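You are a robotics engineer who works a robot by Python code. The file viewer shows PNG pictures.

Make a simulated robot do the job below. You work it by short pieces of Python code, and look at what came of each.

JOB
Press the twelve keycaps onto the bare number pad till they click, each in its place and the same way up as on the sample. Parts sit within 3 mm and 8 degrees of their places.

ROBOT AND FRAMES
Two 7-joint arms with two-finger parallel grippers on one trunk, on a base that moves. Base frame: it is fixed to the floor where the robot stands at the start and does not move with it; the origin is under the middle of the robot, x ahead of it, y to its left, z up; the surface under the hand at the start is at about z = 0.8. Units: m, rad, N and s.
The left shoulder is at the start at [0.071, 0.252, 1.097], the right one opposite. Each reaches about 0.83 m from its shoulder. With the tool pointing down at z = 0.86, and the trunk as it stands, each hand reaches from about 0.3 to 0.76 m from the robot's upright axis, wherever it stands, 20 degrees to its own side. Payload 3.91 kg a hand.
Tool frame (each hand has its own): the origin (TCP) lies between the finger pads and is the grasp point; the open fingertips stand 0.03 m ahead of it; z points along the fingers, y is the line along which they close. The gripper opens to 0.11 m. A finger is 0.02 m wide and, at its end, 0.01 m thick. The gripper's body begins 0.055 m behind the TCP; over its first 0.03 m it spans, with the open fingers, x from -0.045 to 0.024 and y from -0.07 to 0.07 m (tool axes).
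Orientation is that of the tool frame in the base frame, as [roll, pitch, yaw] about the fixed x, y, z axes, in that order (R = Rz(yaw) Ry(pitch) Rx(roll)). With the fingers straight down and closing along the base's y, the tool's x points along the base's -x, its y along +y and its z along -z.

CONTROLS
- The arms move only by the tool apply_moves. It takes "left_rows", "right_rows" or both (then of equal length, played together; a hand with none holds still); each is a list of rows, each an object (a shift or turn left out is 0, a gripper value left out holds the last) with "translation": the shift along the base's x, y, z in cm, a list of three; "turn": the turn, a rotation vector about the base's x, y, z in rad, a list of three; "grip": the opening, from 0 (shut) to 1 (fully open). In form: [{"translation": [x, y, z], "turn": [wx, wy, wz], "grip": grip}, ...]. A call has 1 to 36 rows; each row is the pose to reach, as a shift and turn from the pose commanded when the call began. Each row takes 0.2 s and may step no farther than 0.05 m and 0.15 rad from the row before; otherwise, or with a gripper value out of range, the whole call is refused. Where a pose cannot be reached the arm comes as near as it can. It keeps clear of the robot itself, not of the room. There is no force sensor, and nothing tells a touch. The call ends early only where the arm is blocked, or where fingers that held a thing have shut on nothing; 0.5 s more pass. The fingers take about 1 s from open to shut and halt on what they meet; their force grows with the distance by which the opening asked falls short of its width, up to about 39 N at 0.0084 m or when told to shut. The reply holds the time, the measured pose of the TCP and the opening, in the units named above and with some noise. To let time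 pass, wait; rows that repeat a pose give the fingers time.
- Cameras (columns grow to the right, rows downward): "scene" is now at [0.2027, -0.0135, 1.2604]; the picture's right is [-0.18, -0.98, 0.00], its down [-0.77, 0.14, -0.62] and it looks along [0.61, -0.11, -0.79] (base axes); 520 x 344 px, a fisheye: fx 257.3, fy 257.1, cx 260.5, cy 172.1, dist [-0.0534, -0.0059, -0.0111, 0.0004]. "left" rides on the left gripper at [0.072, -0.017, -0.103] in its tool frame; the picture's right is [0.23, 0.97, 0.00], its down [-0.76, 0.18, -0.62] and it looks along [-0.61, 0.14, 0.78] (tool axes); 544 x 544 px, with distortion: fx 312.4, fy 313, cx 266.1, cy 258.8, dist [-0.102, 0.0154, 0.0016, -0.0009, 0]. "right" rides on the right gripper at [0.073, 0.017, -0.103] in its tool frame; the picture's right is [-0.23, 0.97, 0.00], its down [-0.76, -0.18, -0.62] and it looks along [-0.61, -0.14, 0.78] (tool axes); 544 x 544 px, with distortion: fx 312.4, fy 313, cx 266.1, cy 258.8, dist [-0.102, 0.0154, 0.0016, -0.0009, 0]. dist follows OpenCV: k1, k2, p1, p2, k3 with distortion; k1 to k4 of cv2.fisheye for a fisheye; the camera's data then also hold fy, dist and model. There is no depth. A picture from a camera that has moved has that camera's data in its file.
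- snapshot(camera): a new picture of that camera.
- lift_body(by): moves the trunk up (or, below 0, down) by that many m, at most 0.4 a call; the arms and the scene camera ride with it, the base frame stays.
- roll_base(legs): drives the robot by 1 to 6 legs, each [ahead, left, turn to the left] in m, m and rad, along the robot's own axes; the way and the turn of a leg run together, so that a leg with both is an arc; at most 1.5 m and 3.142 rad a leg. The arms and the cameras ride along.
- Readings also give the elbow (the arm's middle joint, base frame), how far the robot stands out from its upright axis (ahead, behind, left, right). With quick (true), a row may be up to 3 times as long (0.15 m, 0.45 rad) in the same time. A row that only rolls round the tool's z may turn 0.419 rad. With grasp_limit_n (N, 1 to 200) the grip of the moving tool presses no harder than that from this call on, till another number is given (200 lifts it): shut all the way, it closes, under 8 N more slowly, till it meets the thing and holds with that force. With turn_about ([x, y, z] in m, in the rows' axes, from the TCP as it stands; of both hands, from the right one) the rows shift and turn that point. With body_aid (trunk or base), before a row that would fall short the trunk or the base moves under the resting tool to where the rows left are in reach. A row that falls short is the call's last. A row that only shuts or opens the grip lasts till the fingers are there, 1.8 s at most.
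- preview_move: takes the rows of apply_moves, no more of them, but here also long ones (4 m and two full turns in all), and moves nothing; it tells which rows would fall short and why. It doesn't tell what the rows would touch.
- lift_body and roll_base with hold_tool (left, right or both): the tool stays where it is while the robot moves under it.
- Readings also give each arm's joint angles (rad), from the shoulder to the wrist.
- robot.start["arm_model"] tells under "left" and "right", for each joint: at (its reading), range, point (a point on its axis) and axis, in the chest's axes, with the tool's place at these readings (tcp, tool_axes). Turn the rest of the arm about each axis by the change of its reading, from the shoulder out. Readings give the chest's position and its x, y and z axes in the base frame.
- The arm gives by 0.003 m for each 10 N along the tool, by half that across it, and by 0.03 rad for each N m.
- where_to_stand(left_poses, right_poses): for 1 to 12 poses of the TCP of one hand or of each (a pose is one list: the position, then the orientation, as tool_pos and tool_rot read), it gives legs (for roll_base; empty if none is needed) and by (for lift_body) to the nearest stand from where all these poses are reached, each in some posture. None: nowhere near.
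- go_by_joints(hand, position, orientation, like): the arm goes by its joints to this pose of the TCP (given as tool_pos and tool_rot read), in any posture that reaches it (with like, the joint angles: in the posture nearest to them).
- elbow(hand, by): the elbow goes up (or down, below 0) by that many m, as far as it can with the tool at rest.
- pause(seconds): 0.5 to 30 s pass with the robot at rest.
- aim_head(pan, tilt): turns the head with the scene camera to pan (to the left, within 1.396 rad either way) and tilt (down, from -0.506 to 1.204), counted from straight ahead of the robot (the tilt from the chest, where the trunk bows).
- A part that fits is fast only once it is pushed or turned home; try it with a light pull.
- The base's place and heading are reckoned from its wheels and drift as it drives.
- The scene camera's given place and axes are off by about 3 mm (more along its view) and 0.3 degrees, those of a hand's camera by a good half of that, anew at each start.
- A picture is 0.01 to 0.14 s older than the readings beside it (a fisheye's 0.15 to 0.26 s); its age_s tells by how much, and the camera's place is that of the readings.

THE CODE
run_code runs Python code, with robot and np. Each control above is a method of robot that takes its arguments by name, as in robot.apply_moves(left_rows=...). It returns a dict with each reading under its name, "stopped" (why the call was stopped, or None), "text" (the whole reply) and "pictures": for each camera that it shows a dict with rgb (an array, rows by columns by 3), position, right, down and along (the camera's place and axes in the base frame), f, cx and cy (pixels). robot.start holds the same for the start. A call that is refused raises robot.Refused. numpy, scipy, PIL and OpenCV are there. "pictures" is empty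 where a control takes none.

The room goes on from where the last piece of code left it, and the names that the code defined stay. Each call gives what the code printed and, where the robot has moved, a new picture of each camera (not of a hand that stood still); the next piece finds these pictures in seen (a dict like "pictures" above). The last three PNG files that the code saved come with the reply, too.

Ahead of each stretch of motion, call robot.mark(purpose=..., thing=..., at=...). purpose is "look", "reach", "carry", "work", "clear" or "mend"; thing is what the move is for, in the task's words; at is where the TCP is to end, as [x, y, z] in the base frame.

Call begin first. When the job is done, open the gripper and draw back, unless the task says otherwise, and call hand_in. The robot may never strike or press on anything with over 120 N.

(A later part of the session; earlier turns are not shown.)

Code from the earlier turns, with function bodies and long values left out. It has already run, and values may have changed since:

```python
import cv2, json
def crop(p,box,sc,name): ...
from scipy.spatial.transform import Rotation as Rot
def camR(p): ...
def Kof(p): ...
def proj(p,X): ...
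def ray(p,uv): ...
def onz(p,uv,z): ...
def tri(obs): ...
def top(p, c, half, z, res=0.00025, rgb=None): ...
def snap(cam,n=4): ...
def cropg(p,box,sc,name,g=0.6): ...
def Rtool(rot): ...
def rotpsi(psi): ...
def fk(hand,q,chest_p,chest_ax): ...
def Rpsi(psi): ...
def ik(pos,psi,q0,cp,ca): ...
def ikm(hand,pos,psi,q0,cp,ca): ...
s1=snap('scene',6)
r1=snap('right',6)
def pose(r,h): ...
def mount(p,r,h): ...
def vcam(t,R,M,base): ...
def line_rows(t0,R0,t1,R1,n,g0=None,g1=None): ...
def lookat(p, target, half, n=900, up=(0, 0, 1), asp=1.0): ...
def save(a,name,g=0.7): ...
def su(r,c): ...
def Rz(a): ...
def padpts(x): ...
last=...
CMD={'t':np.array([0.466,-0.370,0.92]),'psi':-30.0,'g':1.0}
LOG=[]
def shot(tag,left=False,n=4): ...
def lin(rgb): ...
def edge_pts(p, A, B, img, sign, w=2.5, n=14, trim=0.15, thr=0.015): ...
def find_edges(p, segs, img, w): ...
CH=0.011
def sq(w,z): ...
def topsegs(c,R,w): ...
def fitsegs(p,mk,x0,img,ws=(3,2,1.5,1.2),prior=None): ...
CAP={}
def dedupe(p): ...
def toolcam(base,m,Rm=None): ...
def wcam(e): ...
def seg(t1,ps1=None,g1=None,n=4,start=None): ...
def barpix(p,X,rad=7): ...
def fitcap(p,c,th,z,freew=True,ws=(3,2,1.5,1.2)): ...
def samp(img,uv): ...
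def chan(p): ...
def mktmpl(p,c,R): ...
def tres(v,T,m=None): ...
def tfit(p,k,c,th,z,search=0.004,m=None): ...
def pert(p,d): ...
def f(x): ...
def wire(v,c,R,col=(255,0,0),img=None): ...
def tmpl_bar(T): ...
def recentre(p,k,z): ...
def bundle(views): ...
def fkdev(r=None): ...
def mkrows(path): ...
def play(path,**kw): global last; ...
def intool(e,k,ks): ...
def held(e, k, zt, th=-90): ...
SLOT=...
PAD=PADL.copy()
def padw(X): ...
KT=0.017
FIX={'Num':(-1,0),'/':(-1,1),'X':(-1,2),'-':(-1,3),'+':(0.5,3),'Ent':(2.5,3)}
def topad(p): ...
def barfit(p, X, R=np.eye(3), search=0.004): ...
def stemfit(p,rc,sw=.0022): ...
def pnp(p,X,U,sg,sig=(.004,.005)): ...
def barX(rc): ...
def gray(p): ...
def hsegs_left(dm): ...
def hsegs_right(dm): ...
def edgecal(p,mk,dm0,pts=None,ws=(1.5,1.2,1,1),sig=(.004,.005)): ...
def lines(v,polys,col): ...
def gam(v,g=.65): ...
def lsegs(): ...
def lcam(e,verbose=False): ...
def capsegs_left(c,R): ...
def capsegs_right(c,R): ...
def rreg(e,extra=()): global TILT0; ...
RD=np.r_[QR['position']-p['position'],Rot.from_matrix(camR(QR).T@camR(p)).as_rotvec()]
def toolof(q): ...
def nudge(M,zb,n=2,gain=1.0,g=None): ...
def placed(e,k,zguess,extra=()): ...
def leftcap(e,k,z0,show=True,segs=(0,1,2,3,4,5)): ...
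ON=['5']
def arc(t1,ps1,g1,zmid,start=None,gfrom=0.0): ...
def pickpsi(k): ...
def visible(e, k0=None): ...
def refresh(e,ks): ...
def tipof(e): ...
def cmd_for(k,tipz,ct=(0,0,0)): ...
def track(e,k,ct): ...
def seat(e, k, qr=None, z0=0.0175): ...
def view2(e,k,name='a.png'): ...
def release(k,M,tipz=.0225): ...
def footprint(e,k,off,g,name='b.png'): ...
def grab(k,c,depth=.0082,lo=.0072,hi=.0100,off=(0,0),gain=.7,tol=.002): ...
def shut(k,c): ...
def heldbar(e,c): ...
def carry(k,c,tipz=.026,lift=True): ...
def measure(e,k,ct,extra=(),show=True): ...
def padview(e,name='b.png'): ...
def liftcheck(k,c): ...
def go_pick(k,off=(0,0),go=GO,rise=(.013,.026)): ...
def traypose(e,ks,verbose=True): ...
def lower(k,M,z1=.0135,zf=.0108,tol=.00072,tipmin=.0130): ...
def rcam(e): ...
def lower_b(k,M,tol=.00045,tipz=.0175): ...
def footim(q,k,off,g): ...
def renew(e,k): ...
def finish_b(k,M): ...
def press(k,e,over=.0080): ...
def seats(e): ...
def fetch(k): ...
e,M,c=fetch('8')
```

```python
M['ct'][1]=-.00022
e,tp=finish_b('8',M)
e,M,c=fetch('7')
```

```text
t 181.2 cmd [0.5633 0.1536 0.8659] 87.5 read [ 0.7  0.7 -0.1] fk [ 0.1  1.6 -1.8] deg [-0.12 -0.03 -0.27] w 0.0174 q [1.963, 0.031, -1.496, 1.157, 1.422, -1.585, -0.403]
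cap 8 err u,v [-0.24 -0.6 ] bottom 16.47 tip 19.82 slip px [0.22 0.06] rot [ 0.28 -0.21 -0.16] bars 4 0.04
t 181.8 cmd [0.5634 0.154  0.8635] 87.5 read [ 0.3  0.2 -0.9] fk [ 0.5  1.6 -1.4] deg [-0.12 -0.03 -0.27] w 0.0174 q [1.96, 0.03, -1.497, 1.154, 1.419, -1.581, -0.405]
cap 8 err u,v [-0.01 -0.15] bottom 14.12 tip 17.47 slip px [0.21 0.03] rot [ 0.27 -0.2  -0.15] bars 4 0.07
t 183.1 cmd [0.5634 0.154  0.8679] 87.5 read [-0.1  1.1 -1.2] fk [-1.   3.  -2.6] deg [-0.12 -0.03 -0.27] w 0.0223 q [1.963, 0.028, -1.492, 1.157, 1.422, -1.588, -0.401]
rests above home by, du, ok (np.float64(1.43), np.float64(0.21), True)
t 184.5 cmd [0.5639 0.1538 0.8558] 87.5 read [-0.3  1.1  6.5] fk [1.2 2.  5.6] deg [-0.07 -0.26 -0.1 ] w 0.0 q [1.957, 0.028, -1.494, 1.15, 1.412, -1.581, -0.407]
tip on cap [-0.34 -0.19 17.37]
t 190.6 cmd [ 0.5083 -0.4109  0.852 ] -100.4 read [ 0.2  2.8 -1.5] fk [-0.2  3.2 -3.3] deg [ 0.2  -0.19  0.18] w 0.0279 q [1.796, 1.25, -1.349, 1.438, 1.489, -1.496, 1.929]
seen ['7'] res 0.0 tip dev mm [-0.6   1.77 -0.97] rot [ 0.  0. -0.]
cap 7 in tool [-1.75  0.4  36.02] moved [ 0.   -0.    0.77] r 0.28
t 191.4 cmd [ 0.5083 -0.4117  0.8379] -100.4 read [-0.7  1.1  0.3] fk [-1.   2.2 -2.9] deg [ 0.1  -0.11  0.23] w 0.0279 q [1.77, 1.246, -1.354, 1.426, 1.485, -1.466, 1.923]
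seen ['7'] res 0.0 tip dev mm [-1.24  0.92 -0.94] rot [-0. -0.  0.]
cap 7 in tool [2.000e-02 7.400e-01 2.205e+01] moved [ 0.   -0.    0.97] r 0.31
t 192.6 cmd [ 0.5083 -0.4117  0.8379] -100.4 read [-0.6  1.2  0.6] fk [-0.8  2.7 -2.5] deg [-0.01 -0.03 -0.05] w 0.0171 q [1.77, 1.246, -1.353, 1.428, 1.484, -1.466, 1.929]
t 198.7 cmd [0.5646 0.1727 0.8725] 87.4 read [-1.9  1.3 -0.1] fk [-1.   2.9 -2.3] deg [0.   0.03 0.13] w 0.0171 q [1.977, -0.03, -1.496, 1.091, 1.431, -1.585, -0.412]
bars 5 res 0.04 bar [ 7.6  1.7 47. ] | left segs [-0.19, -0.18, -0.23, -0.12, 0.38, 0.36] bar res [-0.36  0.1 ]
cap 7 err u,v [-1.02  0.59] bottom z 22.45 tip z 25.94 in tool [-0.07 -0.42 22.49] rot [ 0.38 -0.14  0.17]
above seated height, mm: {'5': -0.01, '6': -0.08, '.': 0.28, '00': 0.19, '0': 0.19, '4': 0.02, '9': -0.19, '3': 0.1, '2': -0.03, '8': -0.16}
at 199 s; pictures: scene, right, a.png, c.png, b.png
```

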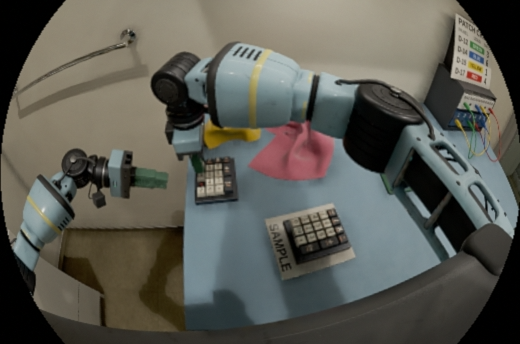

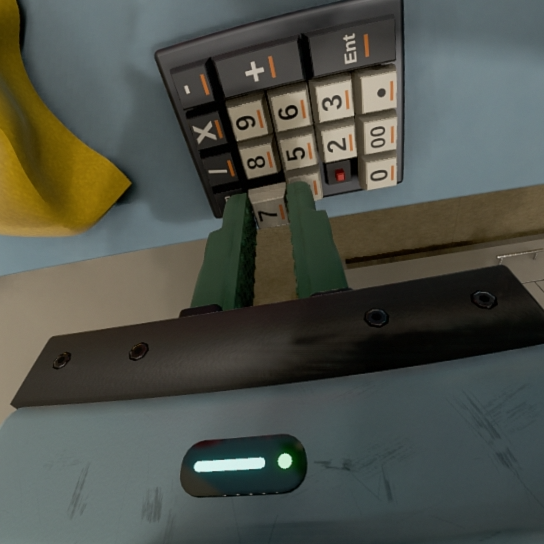

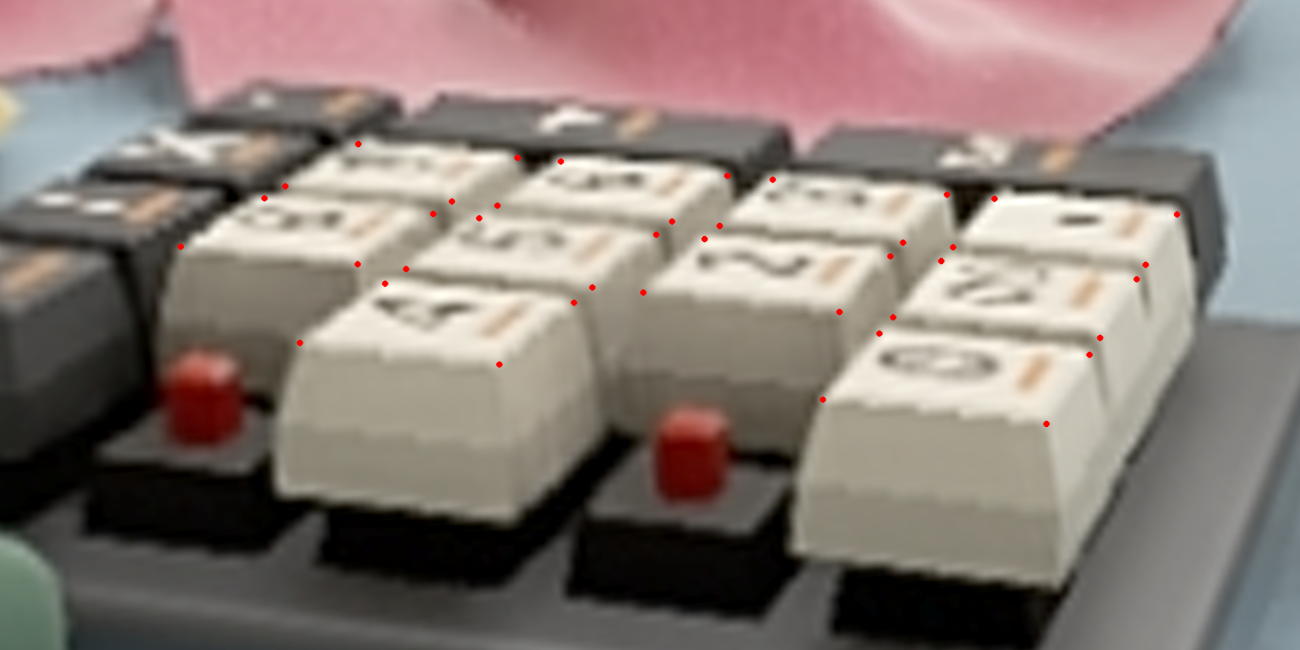

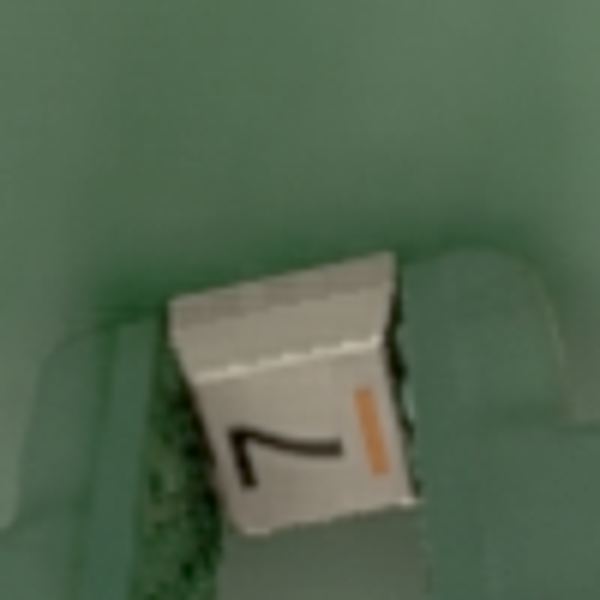

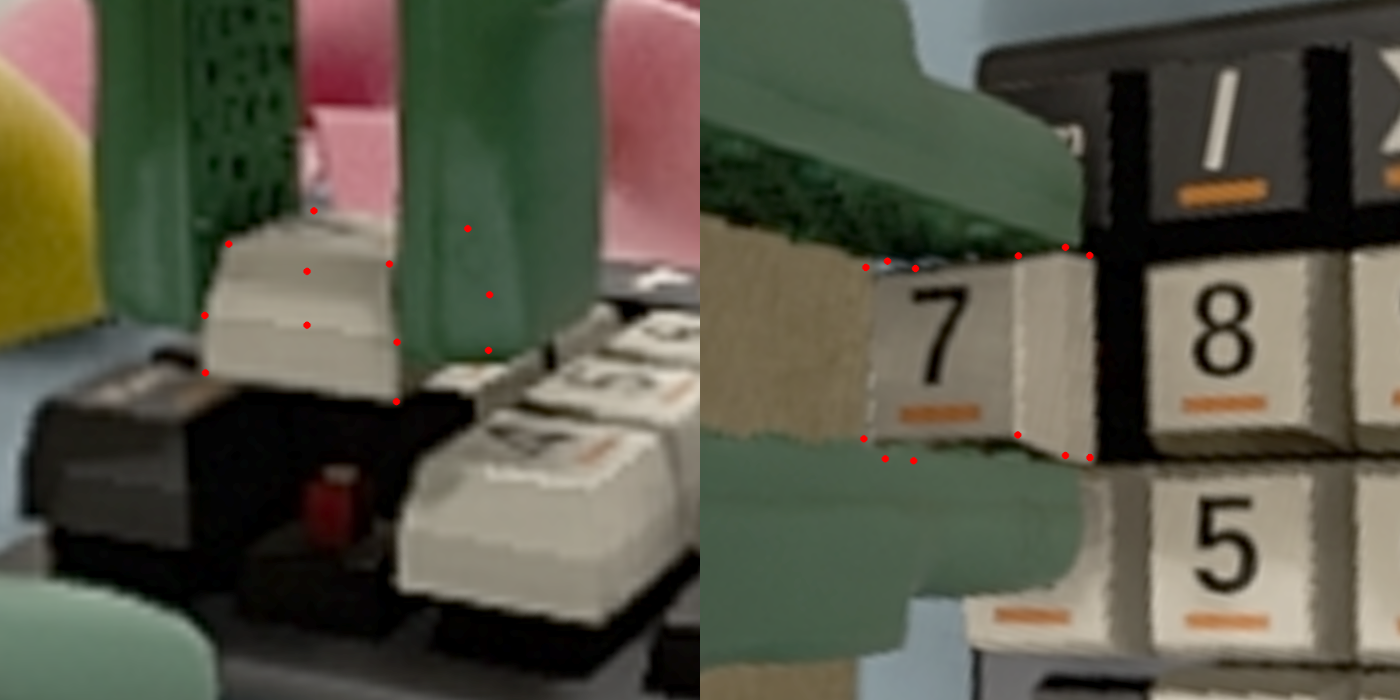

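```python
M['ct'][1]=-.00022
e,tp=finish_b('7',M)
TOFF=np.array([.0015,-.0003,0])
e,M,c=fetch('1')
```

```text
t 199.5 cmd [0.5652 0.1725 0.8656] 87.5 read [-0.6  0.7 -1.3] fk [-1.   2.5 -2.4] deg [0.   0.03 0.13] w 0.0171 q [1.965, -0.03, -1.499, 1.086, 1.422, -1.576, -0.417]
cap 7 err u,v [-0.1  -0.57] bottom 15.49 tip 18.97 slip px [-0.04  0.03] rot [ 0.38 -0.14  0.16] bars 5 0.05
t 200.0 cmd [0.5653 0.1728 0.8641] 87.5 read [-2.1 -0.4  0.7] fk [-1.5  2.1 -2.5] deg [-0.   -0.09  0.13] w 0.0171 q [1.963, -0.03, -1.501, 1.086, 1.422, -1.574, -0.417]
cap 7 err u,v [-0.22 -0.41] bottom 14.45 tip 17.94 slip px [-0.05  0.03] rot [ 0.38 -0.25  0.17] bars 5 0.05
t 201.3 cmd [0.5653 0.1728 0.868 ] 87.5 read [-0.9 -0.1 -0.5] fk [ 0.   1.7 -1.6] deg [-0.   -0.09  0.13] w 0.0222 q [1.97, -0.03, -1.496, 1.084, 1.424, -1.58, -0.421]
rests above home by, du, ok (np.float64(1.39), np.float64(0.04), True)
t 202.9 cmd [0.5646 0.1735 0.8549] 87.5 read [0.1 1.2 7. ] fk [1.  1.9 6.2] deg [ 0.1  -0.33  0.13] w 0.0 q [1.96, -0.033, -1.497, 1.079, 1.414, -1.573, -0.419]
tip on cap [-0.38  0.53 17.21]
t 207.2 cmd [ 0.5484 -0.4551  0.852 ] 109.2 read [-1.   0.6 -0.5] fk [-0.8  2.8 -0.7] deg [0.02 0.11 0.14] w 0.0278 q [1.906, 1.117, -1.45, 1.091, 1.52, -1.491, -1.937]
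seen ['1'] res 0.0 tip dev mm [-1.82  1.22 -0.81] rot [ 0.  0. -0.]
cap 1 in tool [ 9.900e-01 -1.000e-02  3.619e+01] moved [ 0.   -0.   -0.24] r 0.21
t 208.3 cmd [ 0.5486 -0.4555  0.8378] 109.2 read [-1.3  2.3  0.8] fk [-0.2  2.8 -0.6] deg [-0.07  0.01  0.2 ] w 0.0278 q [1.878, 1.108, -1.45, 1.077, 1.518, -1.461, -1.941]
seen ['1'] res 0.0 tip dev mm [-1.54  1.49 -0.79] rot [-0. -0. -0.]
cap 1 in tool [ 0.7   0.36 22.02] moved [ 0.   -0.   -0.42] r 0.26
t 209.4 cmd [ 0.5486 -0.4555  0.8378] 109.2 read [-1.2  2.2  0.6] fk [-0.2  2.8 -0.6] deg [-0.04 -0.05  0.2 ] w 0.0171 q [1.878, 1.108, -1.45, 1.077, 1.518, -1.461, -1.941]
t 213.7 cmd [0.5267 0.1748 0.8725] 87.4 read [ 0.9  0.2 -0.1] fk [ 0.2  2.6 -1.7] deg [ 0.11 -0.04  0.07] w 0.0171 q [1.97, 0.026, -1.504, 1.286, 1.436, -1.593, -0.271]
bars 5 res 0.12 bar [ 7.6  1.7 44. ] | left segs [-0.09, -0.29, -0.21, 0.04, 0.22, 0.16] bar res [-0.41  0.05]
cap 1 err u,v [0.08 0.37] bottom z 22.67 tip z 26.41 in tool [ 2.000e-02 -4.000e-01  2.275e+01] rot [ 0.48 -0.2   0.04]
above seated height, mm: {'5': -0.06, '6': -0.01, '.': 0.2, '00': 0.13, '0': 0.0, '9': -0.16, '3': -0.33, '2': -0.21, '8': 0.05, '7': -0.16}
at 214 s; pictures: scene, right, a.png, c.png, b.png
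```

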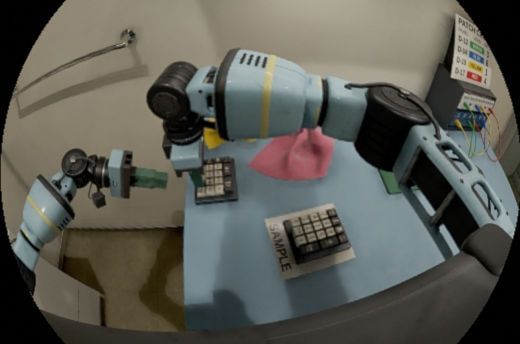

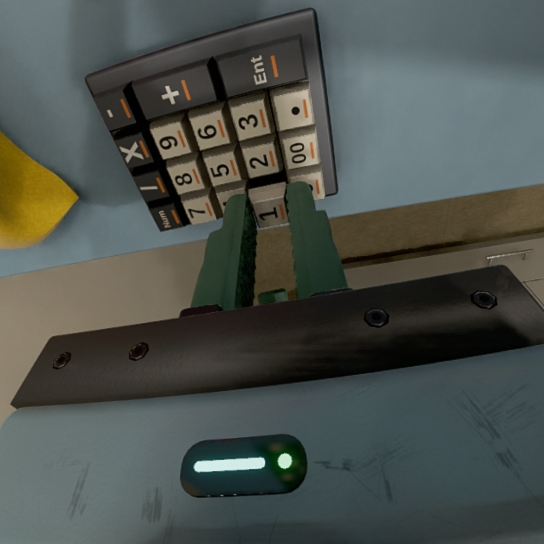

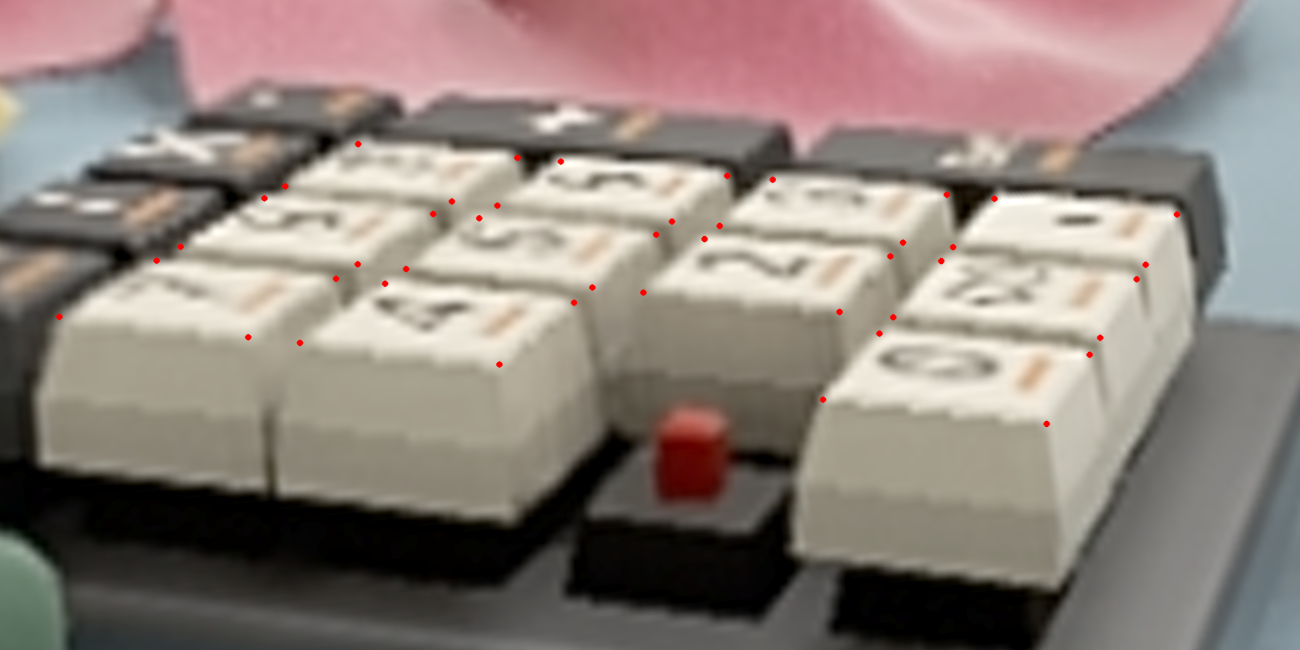

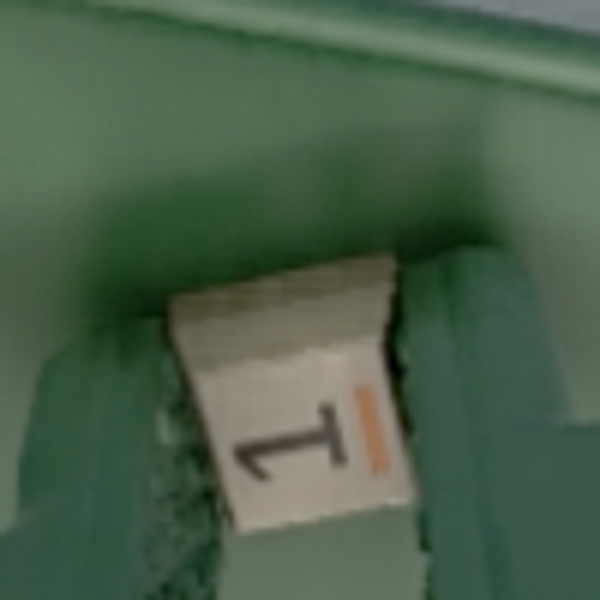

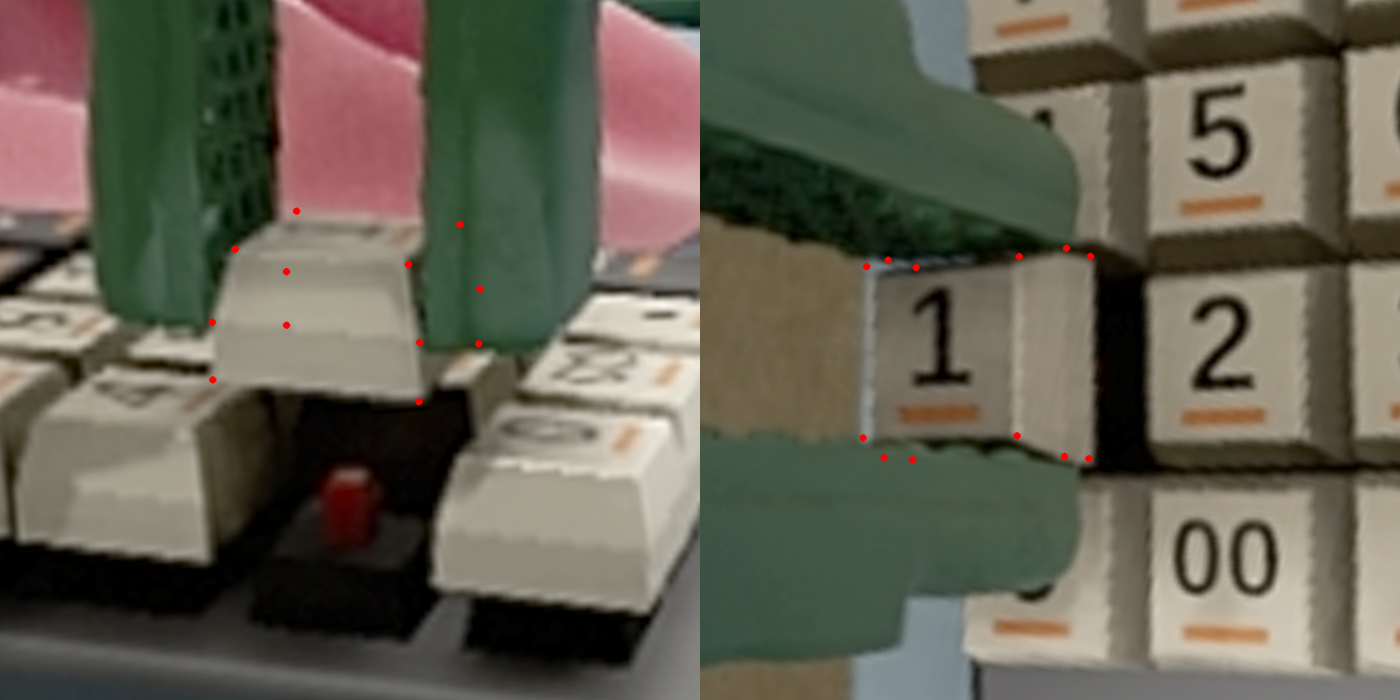

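```python
M['ct'][1]=-.00022
e,tp=finish_b('1',M)
tgt=np.array([.530,.168,.985]); up=[(CMD['t']+[0,0,h],CMD['psi'],0) for h in (.013,.028)]
robot.mark(purpose='clear',thing='number pad',at=tgt.tolist())
play(up+seg(tgt,None,1.0,n=5,start=up[-1])); e=shot('final',True,8)
seats(e); [leftcap(e,k,.0062,False,segs=(0,5)) if False else None for k in '7410']; padview(e,'a.png')
qr=rreg(e)[0]; print({k:(lambda x:(((x[0][:2]-su(*SLOT[k]))*1e3).round(1).tolist(),round(x[0][2],1),round(x[1],2)))(tfit(qr,k,su(*SLOT[k]),0,KT,.002)) for k in SLOT})
A=top(qr,(.0095,-.0095),.062,KT,.0002)
sp=dict(dedupe(r1)); Rs=Rz(np.radians(-86.5)); sp['position']=Rs.T@(r1['position']-[.377,-.034,0]); sp['right'],sp['down'],sp['along']=camR(r1)@Rs
save(np.hstack([A,top(sp,(0,0),.062,.837,.0002)]),'b.png',.85)
```

```text
t 214.6 cmd [0.5266 0.1748 0.8651] 87.5 read [-1.3  1.6 -0.1] fk [-0.1  2.7 -1.6] deg [ 0.11 -0.04  0.07] w 0.0171 q [1.958, 0.026, -1.51, 1.285, 1.426, -1.583, -0.272]
cap 1 err u,v [-0.05  0.69] bottom 15.19 tip 18.94 slip px [0.06 0.18] rot [ 0.47 -0.2   0.08] bars 5 0.08
t 215.1 cmd [0.5267 0.1744 0.8637] 87.5 read [-0.1  1.2 -1.5] fk [ 0.5  3.  -1. ] deg [ 0.11 -0.04  0.07] w 0.0171 q [1.957, 0.026, -1.511, 1.285, 1.422, -1.581, -0.272]
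cap 1 err u,v [-0.04  0.63] bottom 13.49 tip 17.24 slip px [0.05 0.14] rot [ 0.48 -0.2   0.09] bars 5 0.12
t 215.5 cmd [0.5267 0.174  0.8637] 87.5 read [-0.9  1.1 -0.8] fk [ 0.5  2.1 -1. ] deg [ 0.11 -0.04  0.07] w 0.0171 q [1.957, 0.03, -1.511, 1.288, 1.424, -1.581, -0.272]
cap 1 err u,v [-0.14 -0.27] bottom 13.53 tip 17.28 slip px [0.06 0.14] rot [ 0.49 -0.2   0.1 ] bars 5 0.1
t 216.7 cmd [0.5267 0.174  0.8682] 87.5 read [-0.5  0.9 -0.8] fk [-0.3  2.5 -1.5] deg [ 0.11 -0.04  0.07] w 0.0222 q [1.962, 0.03, -1.506, 1.292, 1.428, -1.588, -0.271]
rests above home by, du, ok (np.float64(1.49), np.float64(0.19), True)
t 218.1 cmd [0.5267 0.1743 0.8559] 87.5 read [-0.3  1.2  7.3] fk [0.8 2.1 5.8] deg [ 0.22 -0.27  0.02] w 0.0 q [1.953, 0.028, -1.508, 1.286, 1.417, -1.583, -0.274]
tip on cap [-0.44 -0.59 17.1 ]
t 220.0 cmd [0.53  0.168 0.985] 87.5 read [-2.   2.5 -2.2] fk [-0.5  3.8 -3.8] deg [ 0.22 -0.16  0.13] w 0.1098 q [2.128, 0.023, -1.381, 1.271, 1.546, -1.759, -0.279]
Traceback (most recent call last):
  File "code39", line 25, in rreg
    q,d,res=pnp(p,[o[0] for o in O],[o[1] for o in O],[.07]*len(O),sig=(.003,[.0012,.0012,.003]))
            ~~~^^^^^^^^^^^^^^^^^^^^^^^^^^^^^^^^^^^^^^^^^^^^^^^^^^^^^^^^^^^^^^^^^^^^^^^^^^^^^^^^^^
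  File "code37", line 32, in pnp
    so=least_squares(lambda d:np.r_[((proj(pert(p,d),X)-U)/sg).ravel(),d[:3]/sig[0],d[3:]/np.array(sig[1])],np.zeros(6),x_scale=1e-3,loss='soft_l1')
  File "code37", line 32, in <lambda>
    so=least_squares(lambda d:np.r_[((proj(pert(p,d),X)-U)/sg).ravel(),d[:3]/sig[0],d[3:]/np.array(sig[1])],np.zeros(6),x_scale=1e-3,loss='soft_l1')
                                      ~~~~^^^^^^^^^^^^^
  File "code2", line 19, in proj
    return np.stack([p['f']*u+p['cx'],p['fy']*v+p['cy']],-1).reshape(sh+(2,))
           ~~~~~~~~~~~~~~~~~~~~~~~~~~~~~~~~~~~~~~~~~~~~~~~~~~~~~~~~~^^^^^^^^^
ValueError: cannot reshape array of size 0 into shape (2,)
at 220 s; pictures: scene, right, a.png
```

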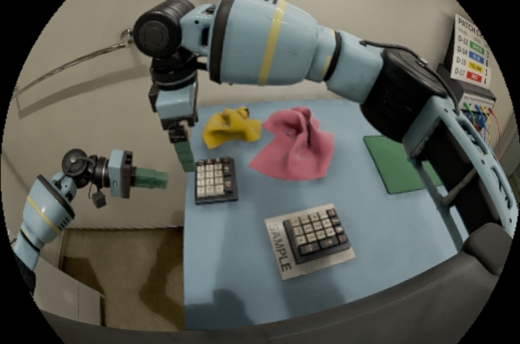

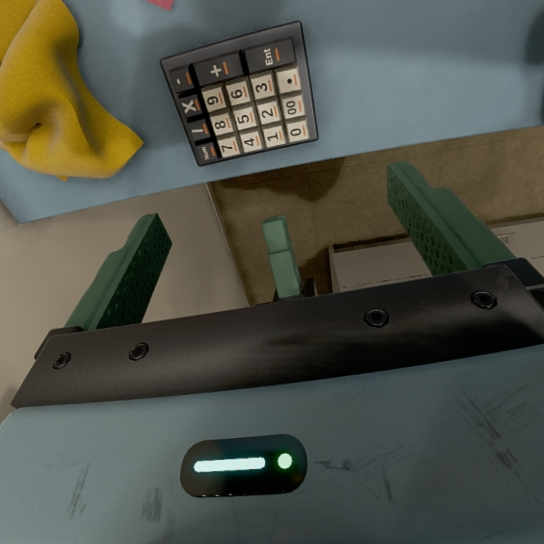

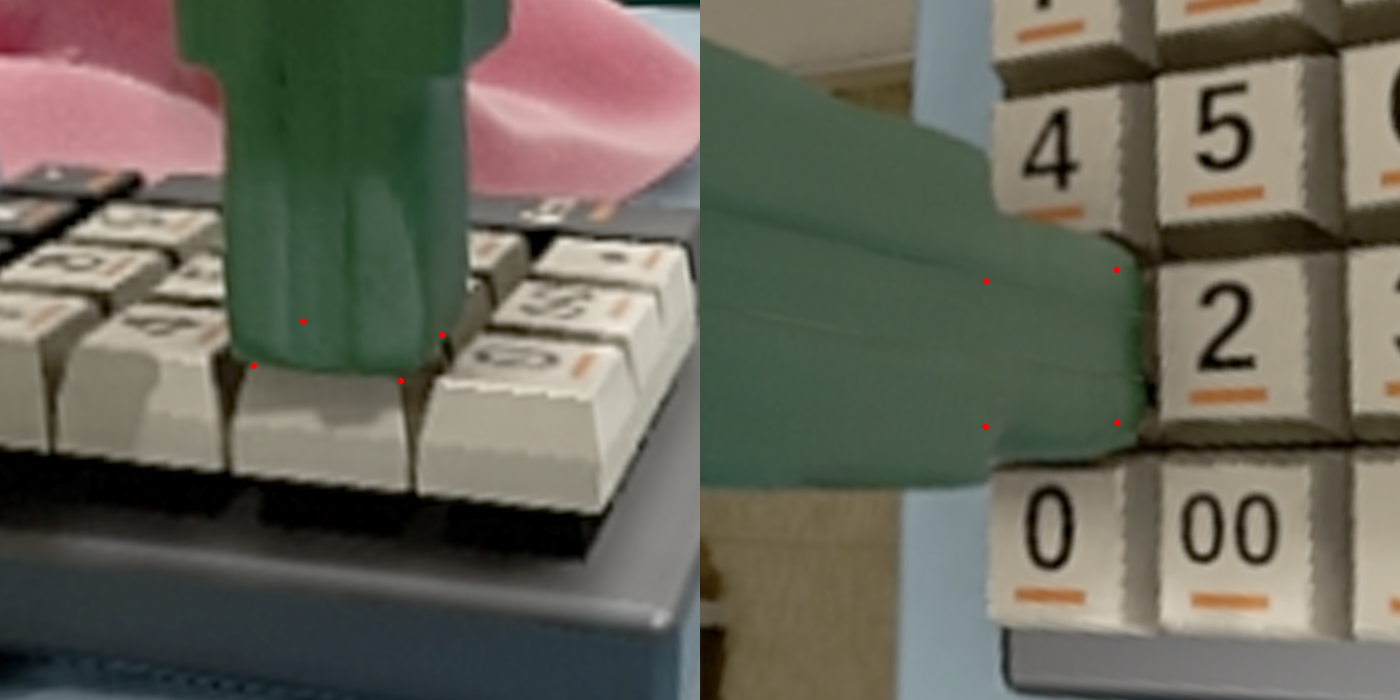

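```python
e=LOG[-1]; p=pert(rcam(e),RD); XS=[barX(FIX[k]) for k in FIX]
qr,d,res=pnp(p,XS,[barfit(p,X,search=.003)[0] for X in XS],[.1]*6,sig=(.003,[.0015,.0015,.003])); print(np.abs(res).max(),(d*1e3).round(1))
for k in SLOT:
    x,r=tfit(qr,k,su(*SLOT[k]),0,KT,.002); print(k,'off mm',((x[:2]-su(*SLOT[k]))*1e3).round(1),'turn',round(x[2],1),'r',round(r,2))
ql=lcam(e,True); a=e['l']['rgb'].astype(float); il2=np.minimum(a[...,0],a[...,1])/255.
for k in '7410':
    s=su(*SLOT[k]); mk=lambda x:[capsegs_left(np.array([s[0],s[1],x[0]+CH]),np.eye(3))[0]]
    print(k,'skirt bottom mm',(fitsegs(ql,mk,[.0062],il2,ws=(2,1))[0]*1e3).round(2))
padview(e,'a.png')
A=top(qr,(.0095,-.0095),.062,KT,.0002)
sp=dict(dedupe(r1)); Rs=Rz(np.radians(-86.5)); sp['position']=Rs.T@(r1['position']-[.377,-.034,0]); sp['right'],sp['down'],sp['along']=camR(r1)@Rs
save(np.hstack([A,top(sp,(0,0),.062,.837,.0002)]),'b.png',.85)
s9=snap('scene',4); save(np.vstack([cv2.resize(q['rgb'][90:290,170:500],None,fx=3,fy=3) for q in (s1,s9)]),'c.png',.9)
```

```text
0.12115800721309711 [-1.5  1.1 -2.1 -0.3  0.2  1.9]
7 off mm [-0.1 -0. ] turn 0.2 r 0.27
8 off mm [-0.1 -0.2] turn -0.4 r 0.17
9 off mm [-0.1 -0.1] turn 0.0 r 0.24
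4 off mm [-0.1 -0. ] turn -0.8 r 0.26
5 off mm [-0.1 -0.1] turn -0.9 r 0.31
6 off mm [-0.1 -0.2] turn 0.2 r 0.18
1 off mm [-0. -0.] turn 0.1 r 0.26
2 off mm [-0.1 -0.2] turn 0.4 r 0.25
3 off mm [-0.1 -0.2] turn 1.1 r 0.19
0 off mm [-0.1 -0. ] turn -0.6 r 0.26
00 off mm [-0.1 -0. ] turn -0.5 r 0.27
. off mm [ 0.1 -0.1] turn -1.3 r 0.22
left cam shift [-0.82  0.04  0.43  0.01  3.7   3.22]
7 skirt bottom mm [6.03]
4 skirt bottom mm [6.17]
1 skirt bottom mm [6.29]
0 skirt bottom mm [6.41]
at 220 s; pictures: a.png, b.png, c.png
```

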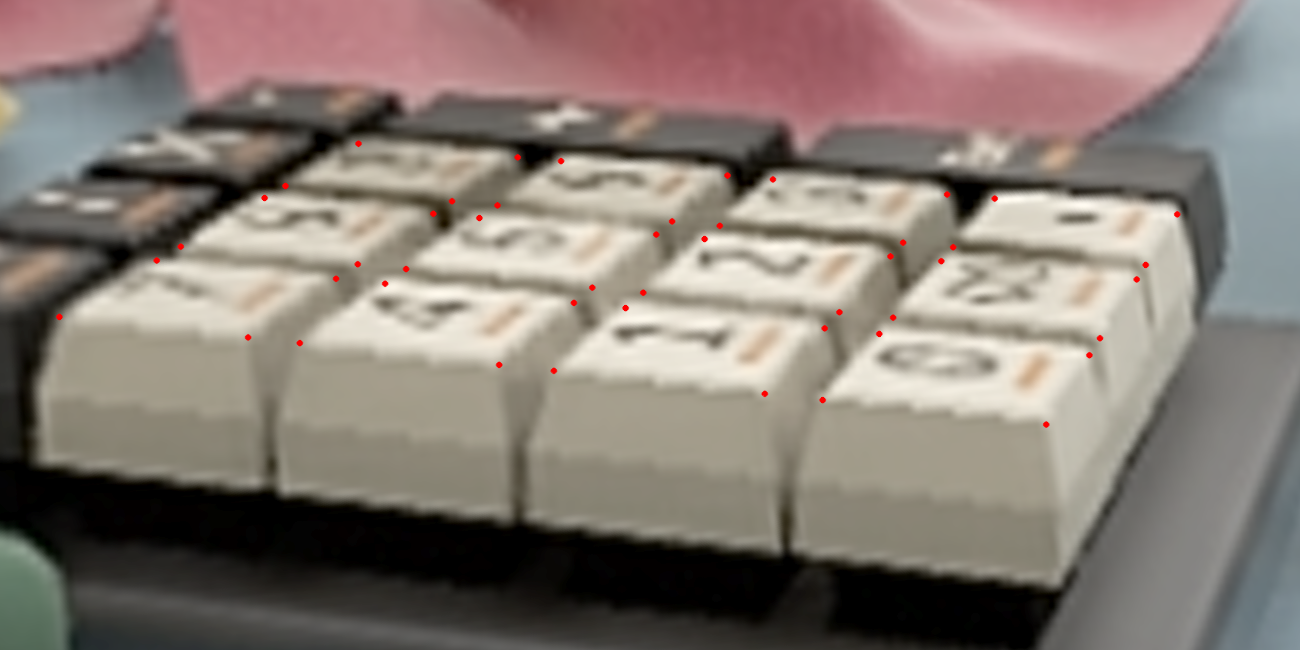

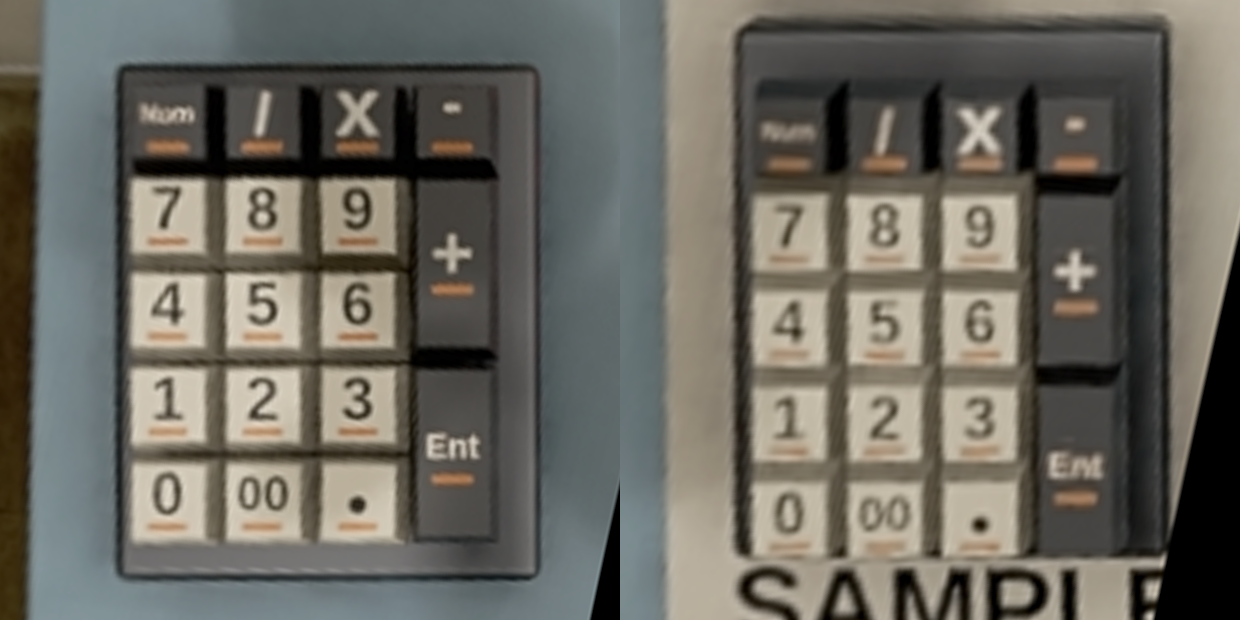

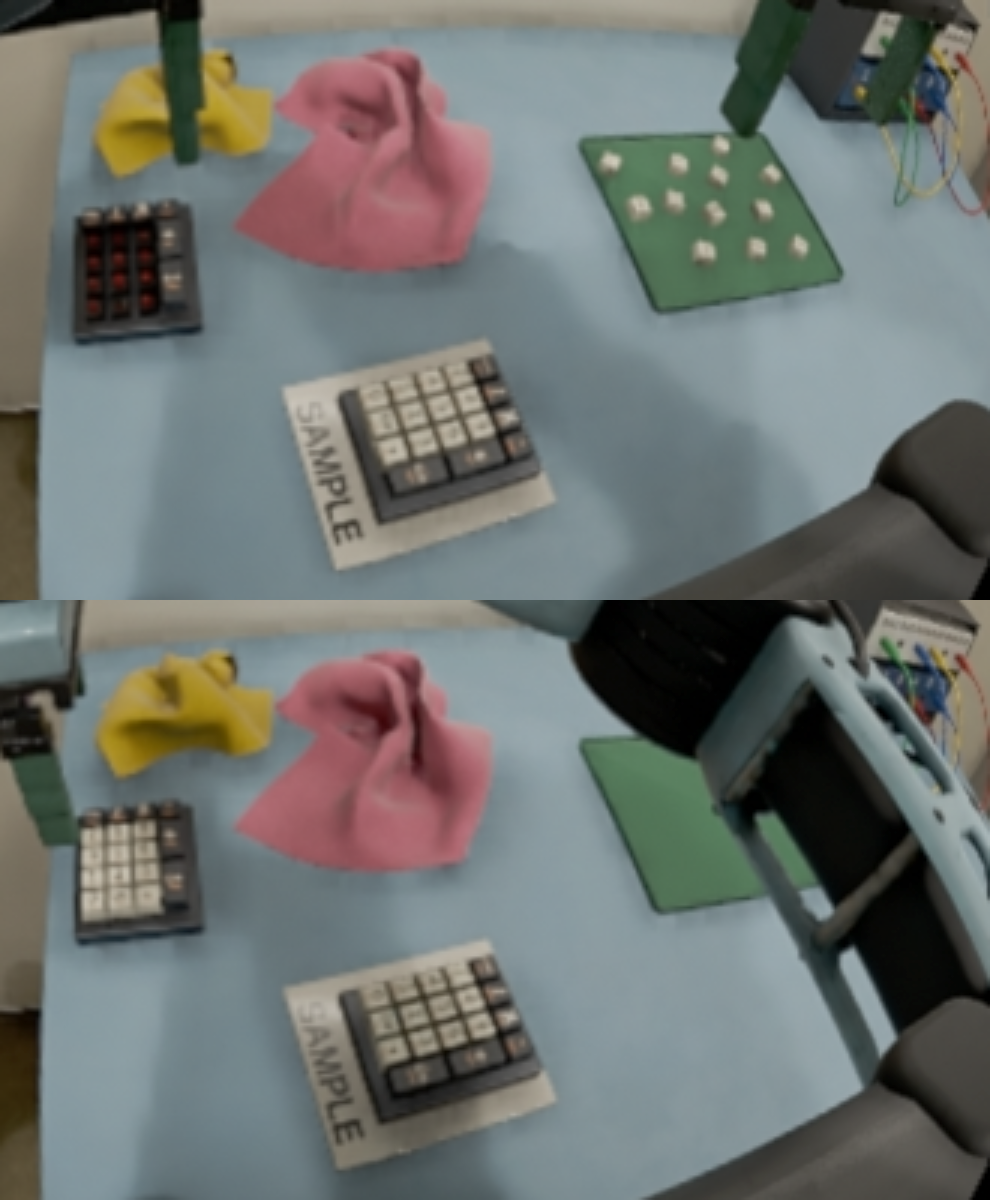

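```python
t0,R0=pose(last,'left'); t1=t0+[-.03,.06,.08]
rowsL=line_rows(t0,R0,t1,Rot.from_euler('x',0.2).as_matrix()@R0,5,.12,1.0)
pv=robot.preview_move(left_rows=rowsL); print(pv['text'])
if 'every row' in pv['text']:
    robot.mark(purpose='clear',thing='number pad',at=t1.tolist())
    last=robot.apply_moves(left_rows=rowsL); print(last['stopped'],last['left_tool_pos'],last['left_gripper_width'],last['right_tool_pos'],last['right_gripper_width'])
```

```text
every row is in reach
None [0.5174, 0.3397, 0.9206] 0.1098 [0.5281, 0.1705, 0.9825] 0.1098
at 221 s; pictures: scene, left
```

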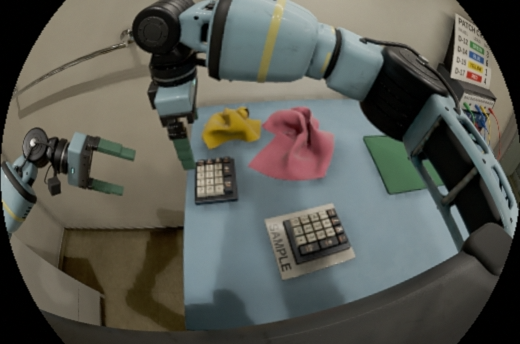

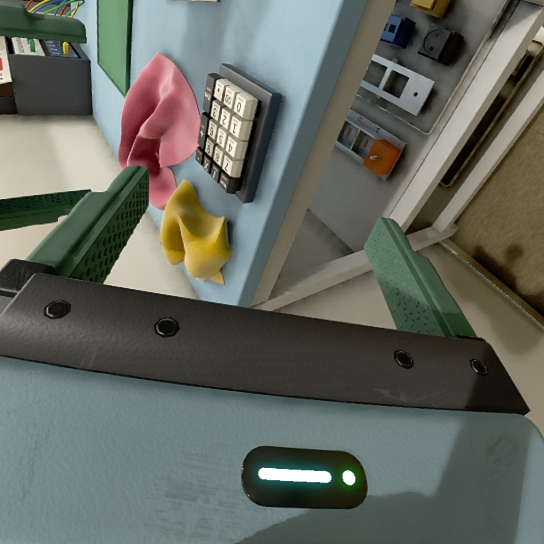

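Request:
hand_in()

```text
Handed in.
```

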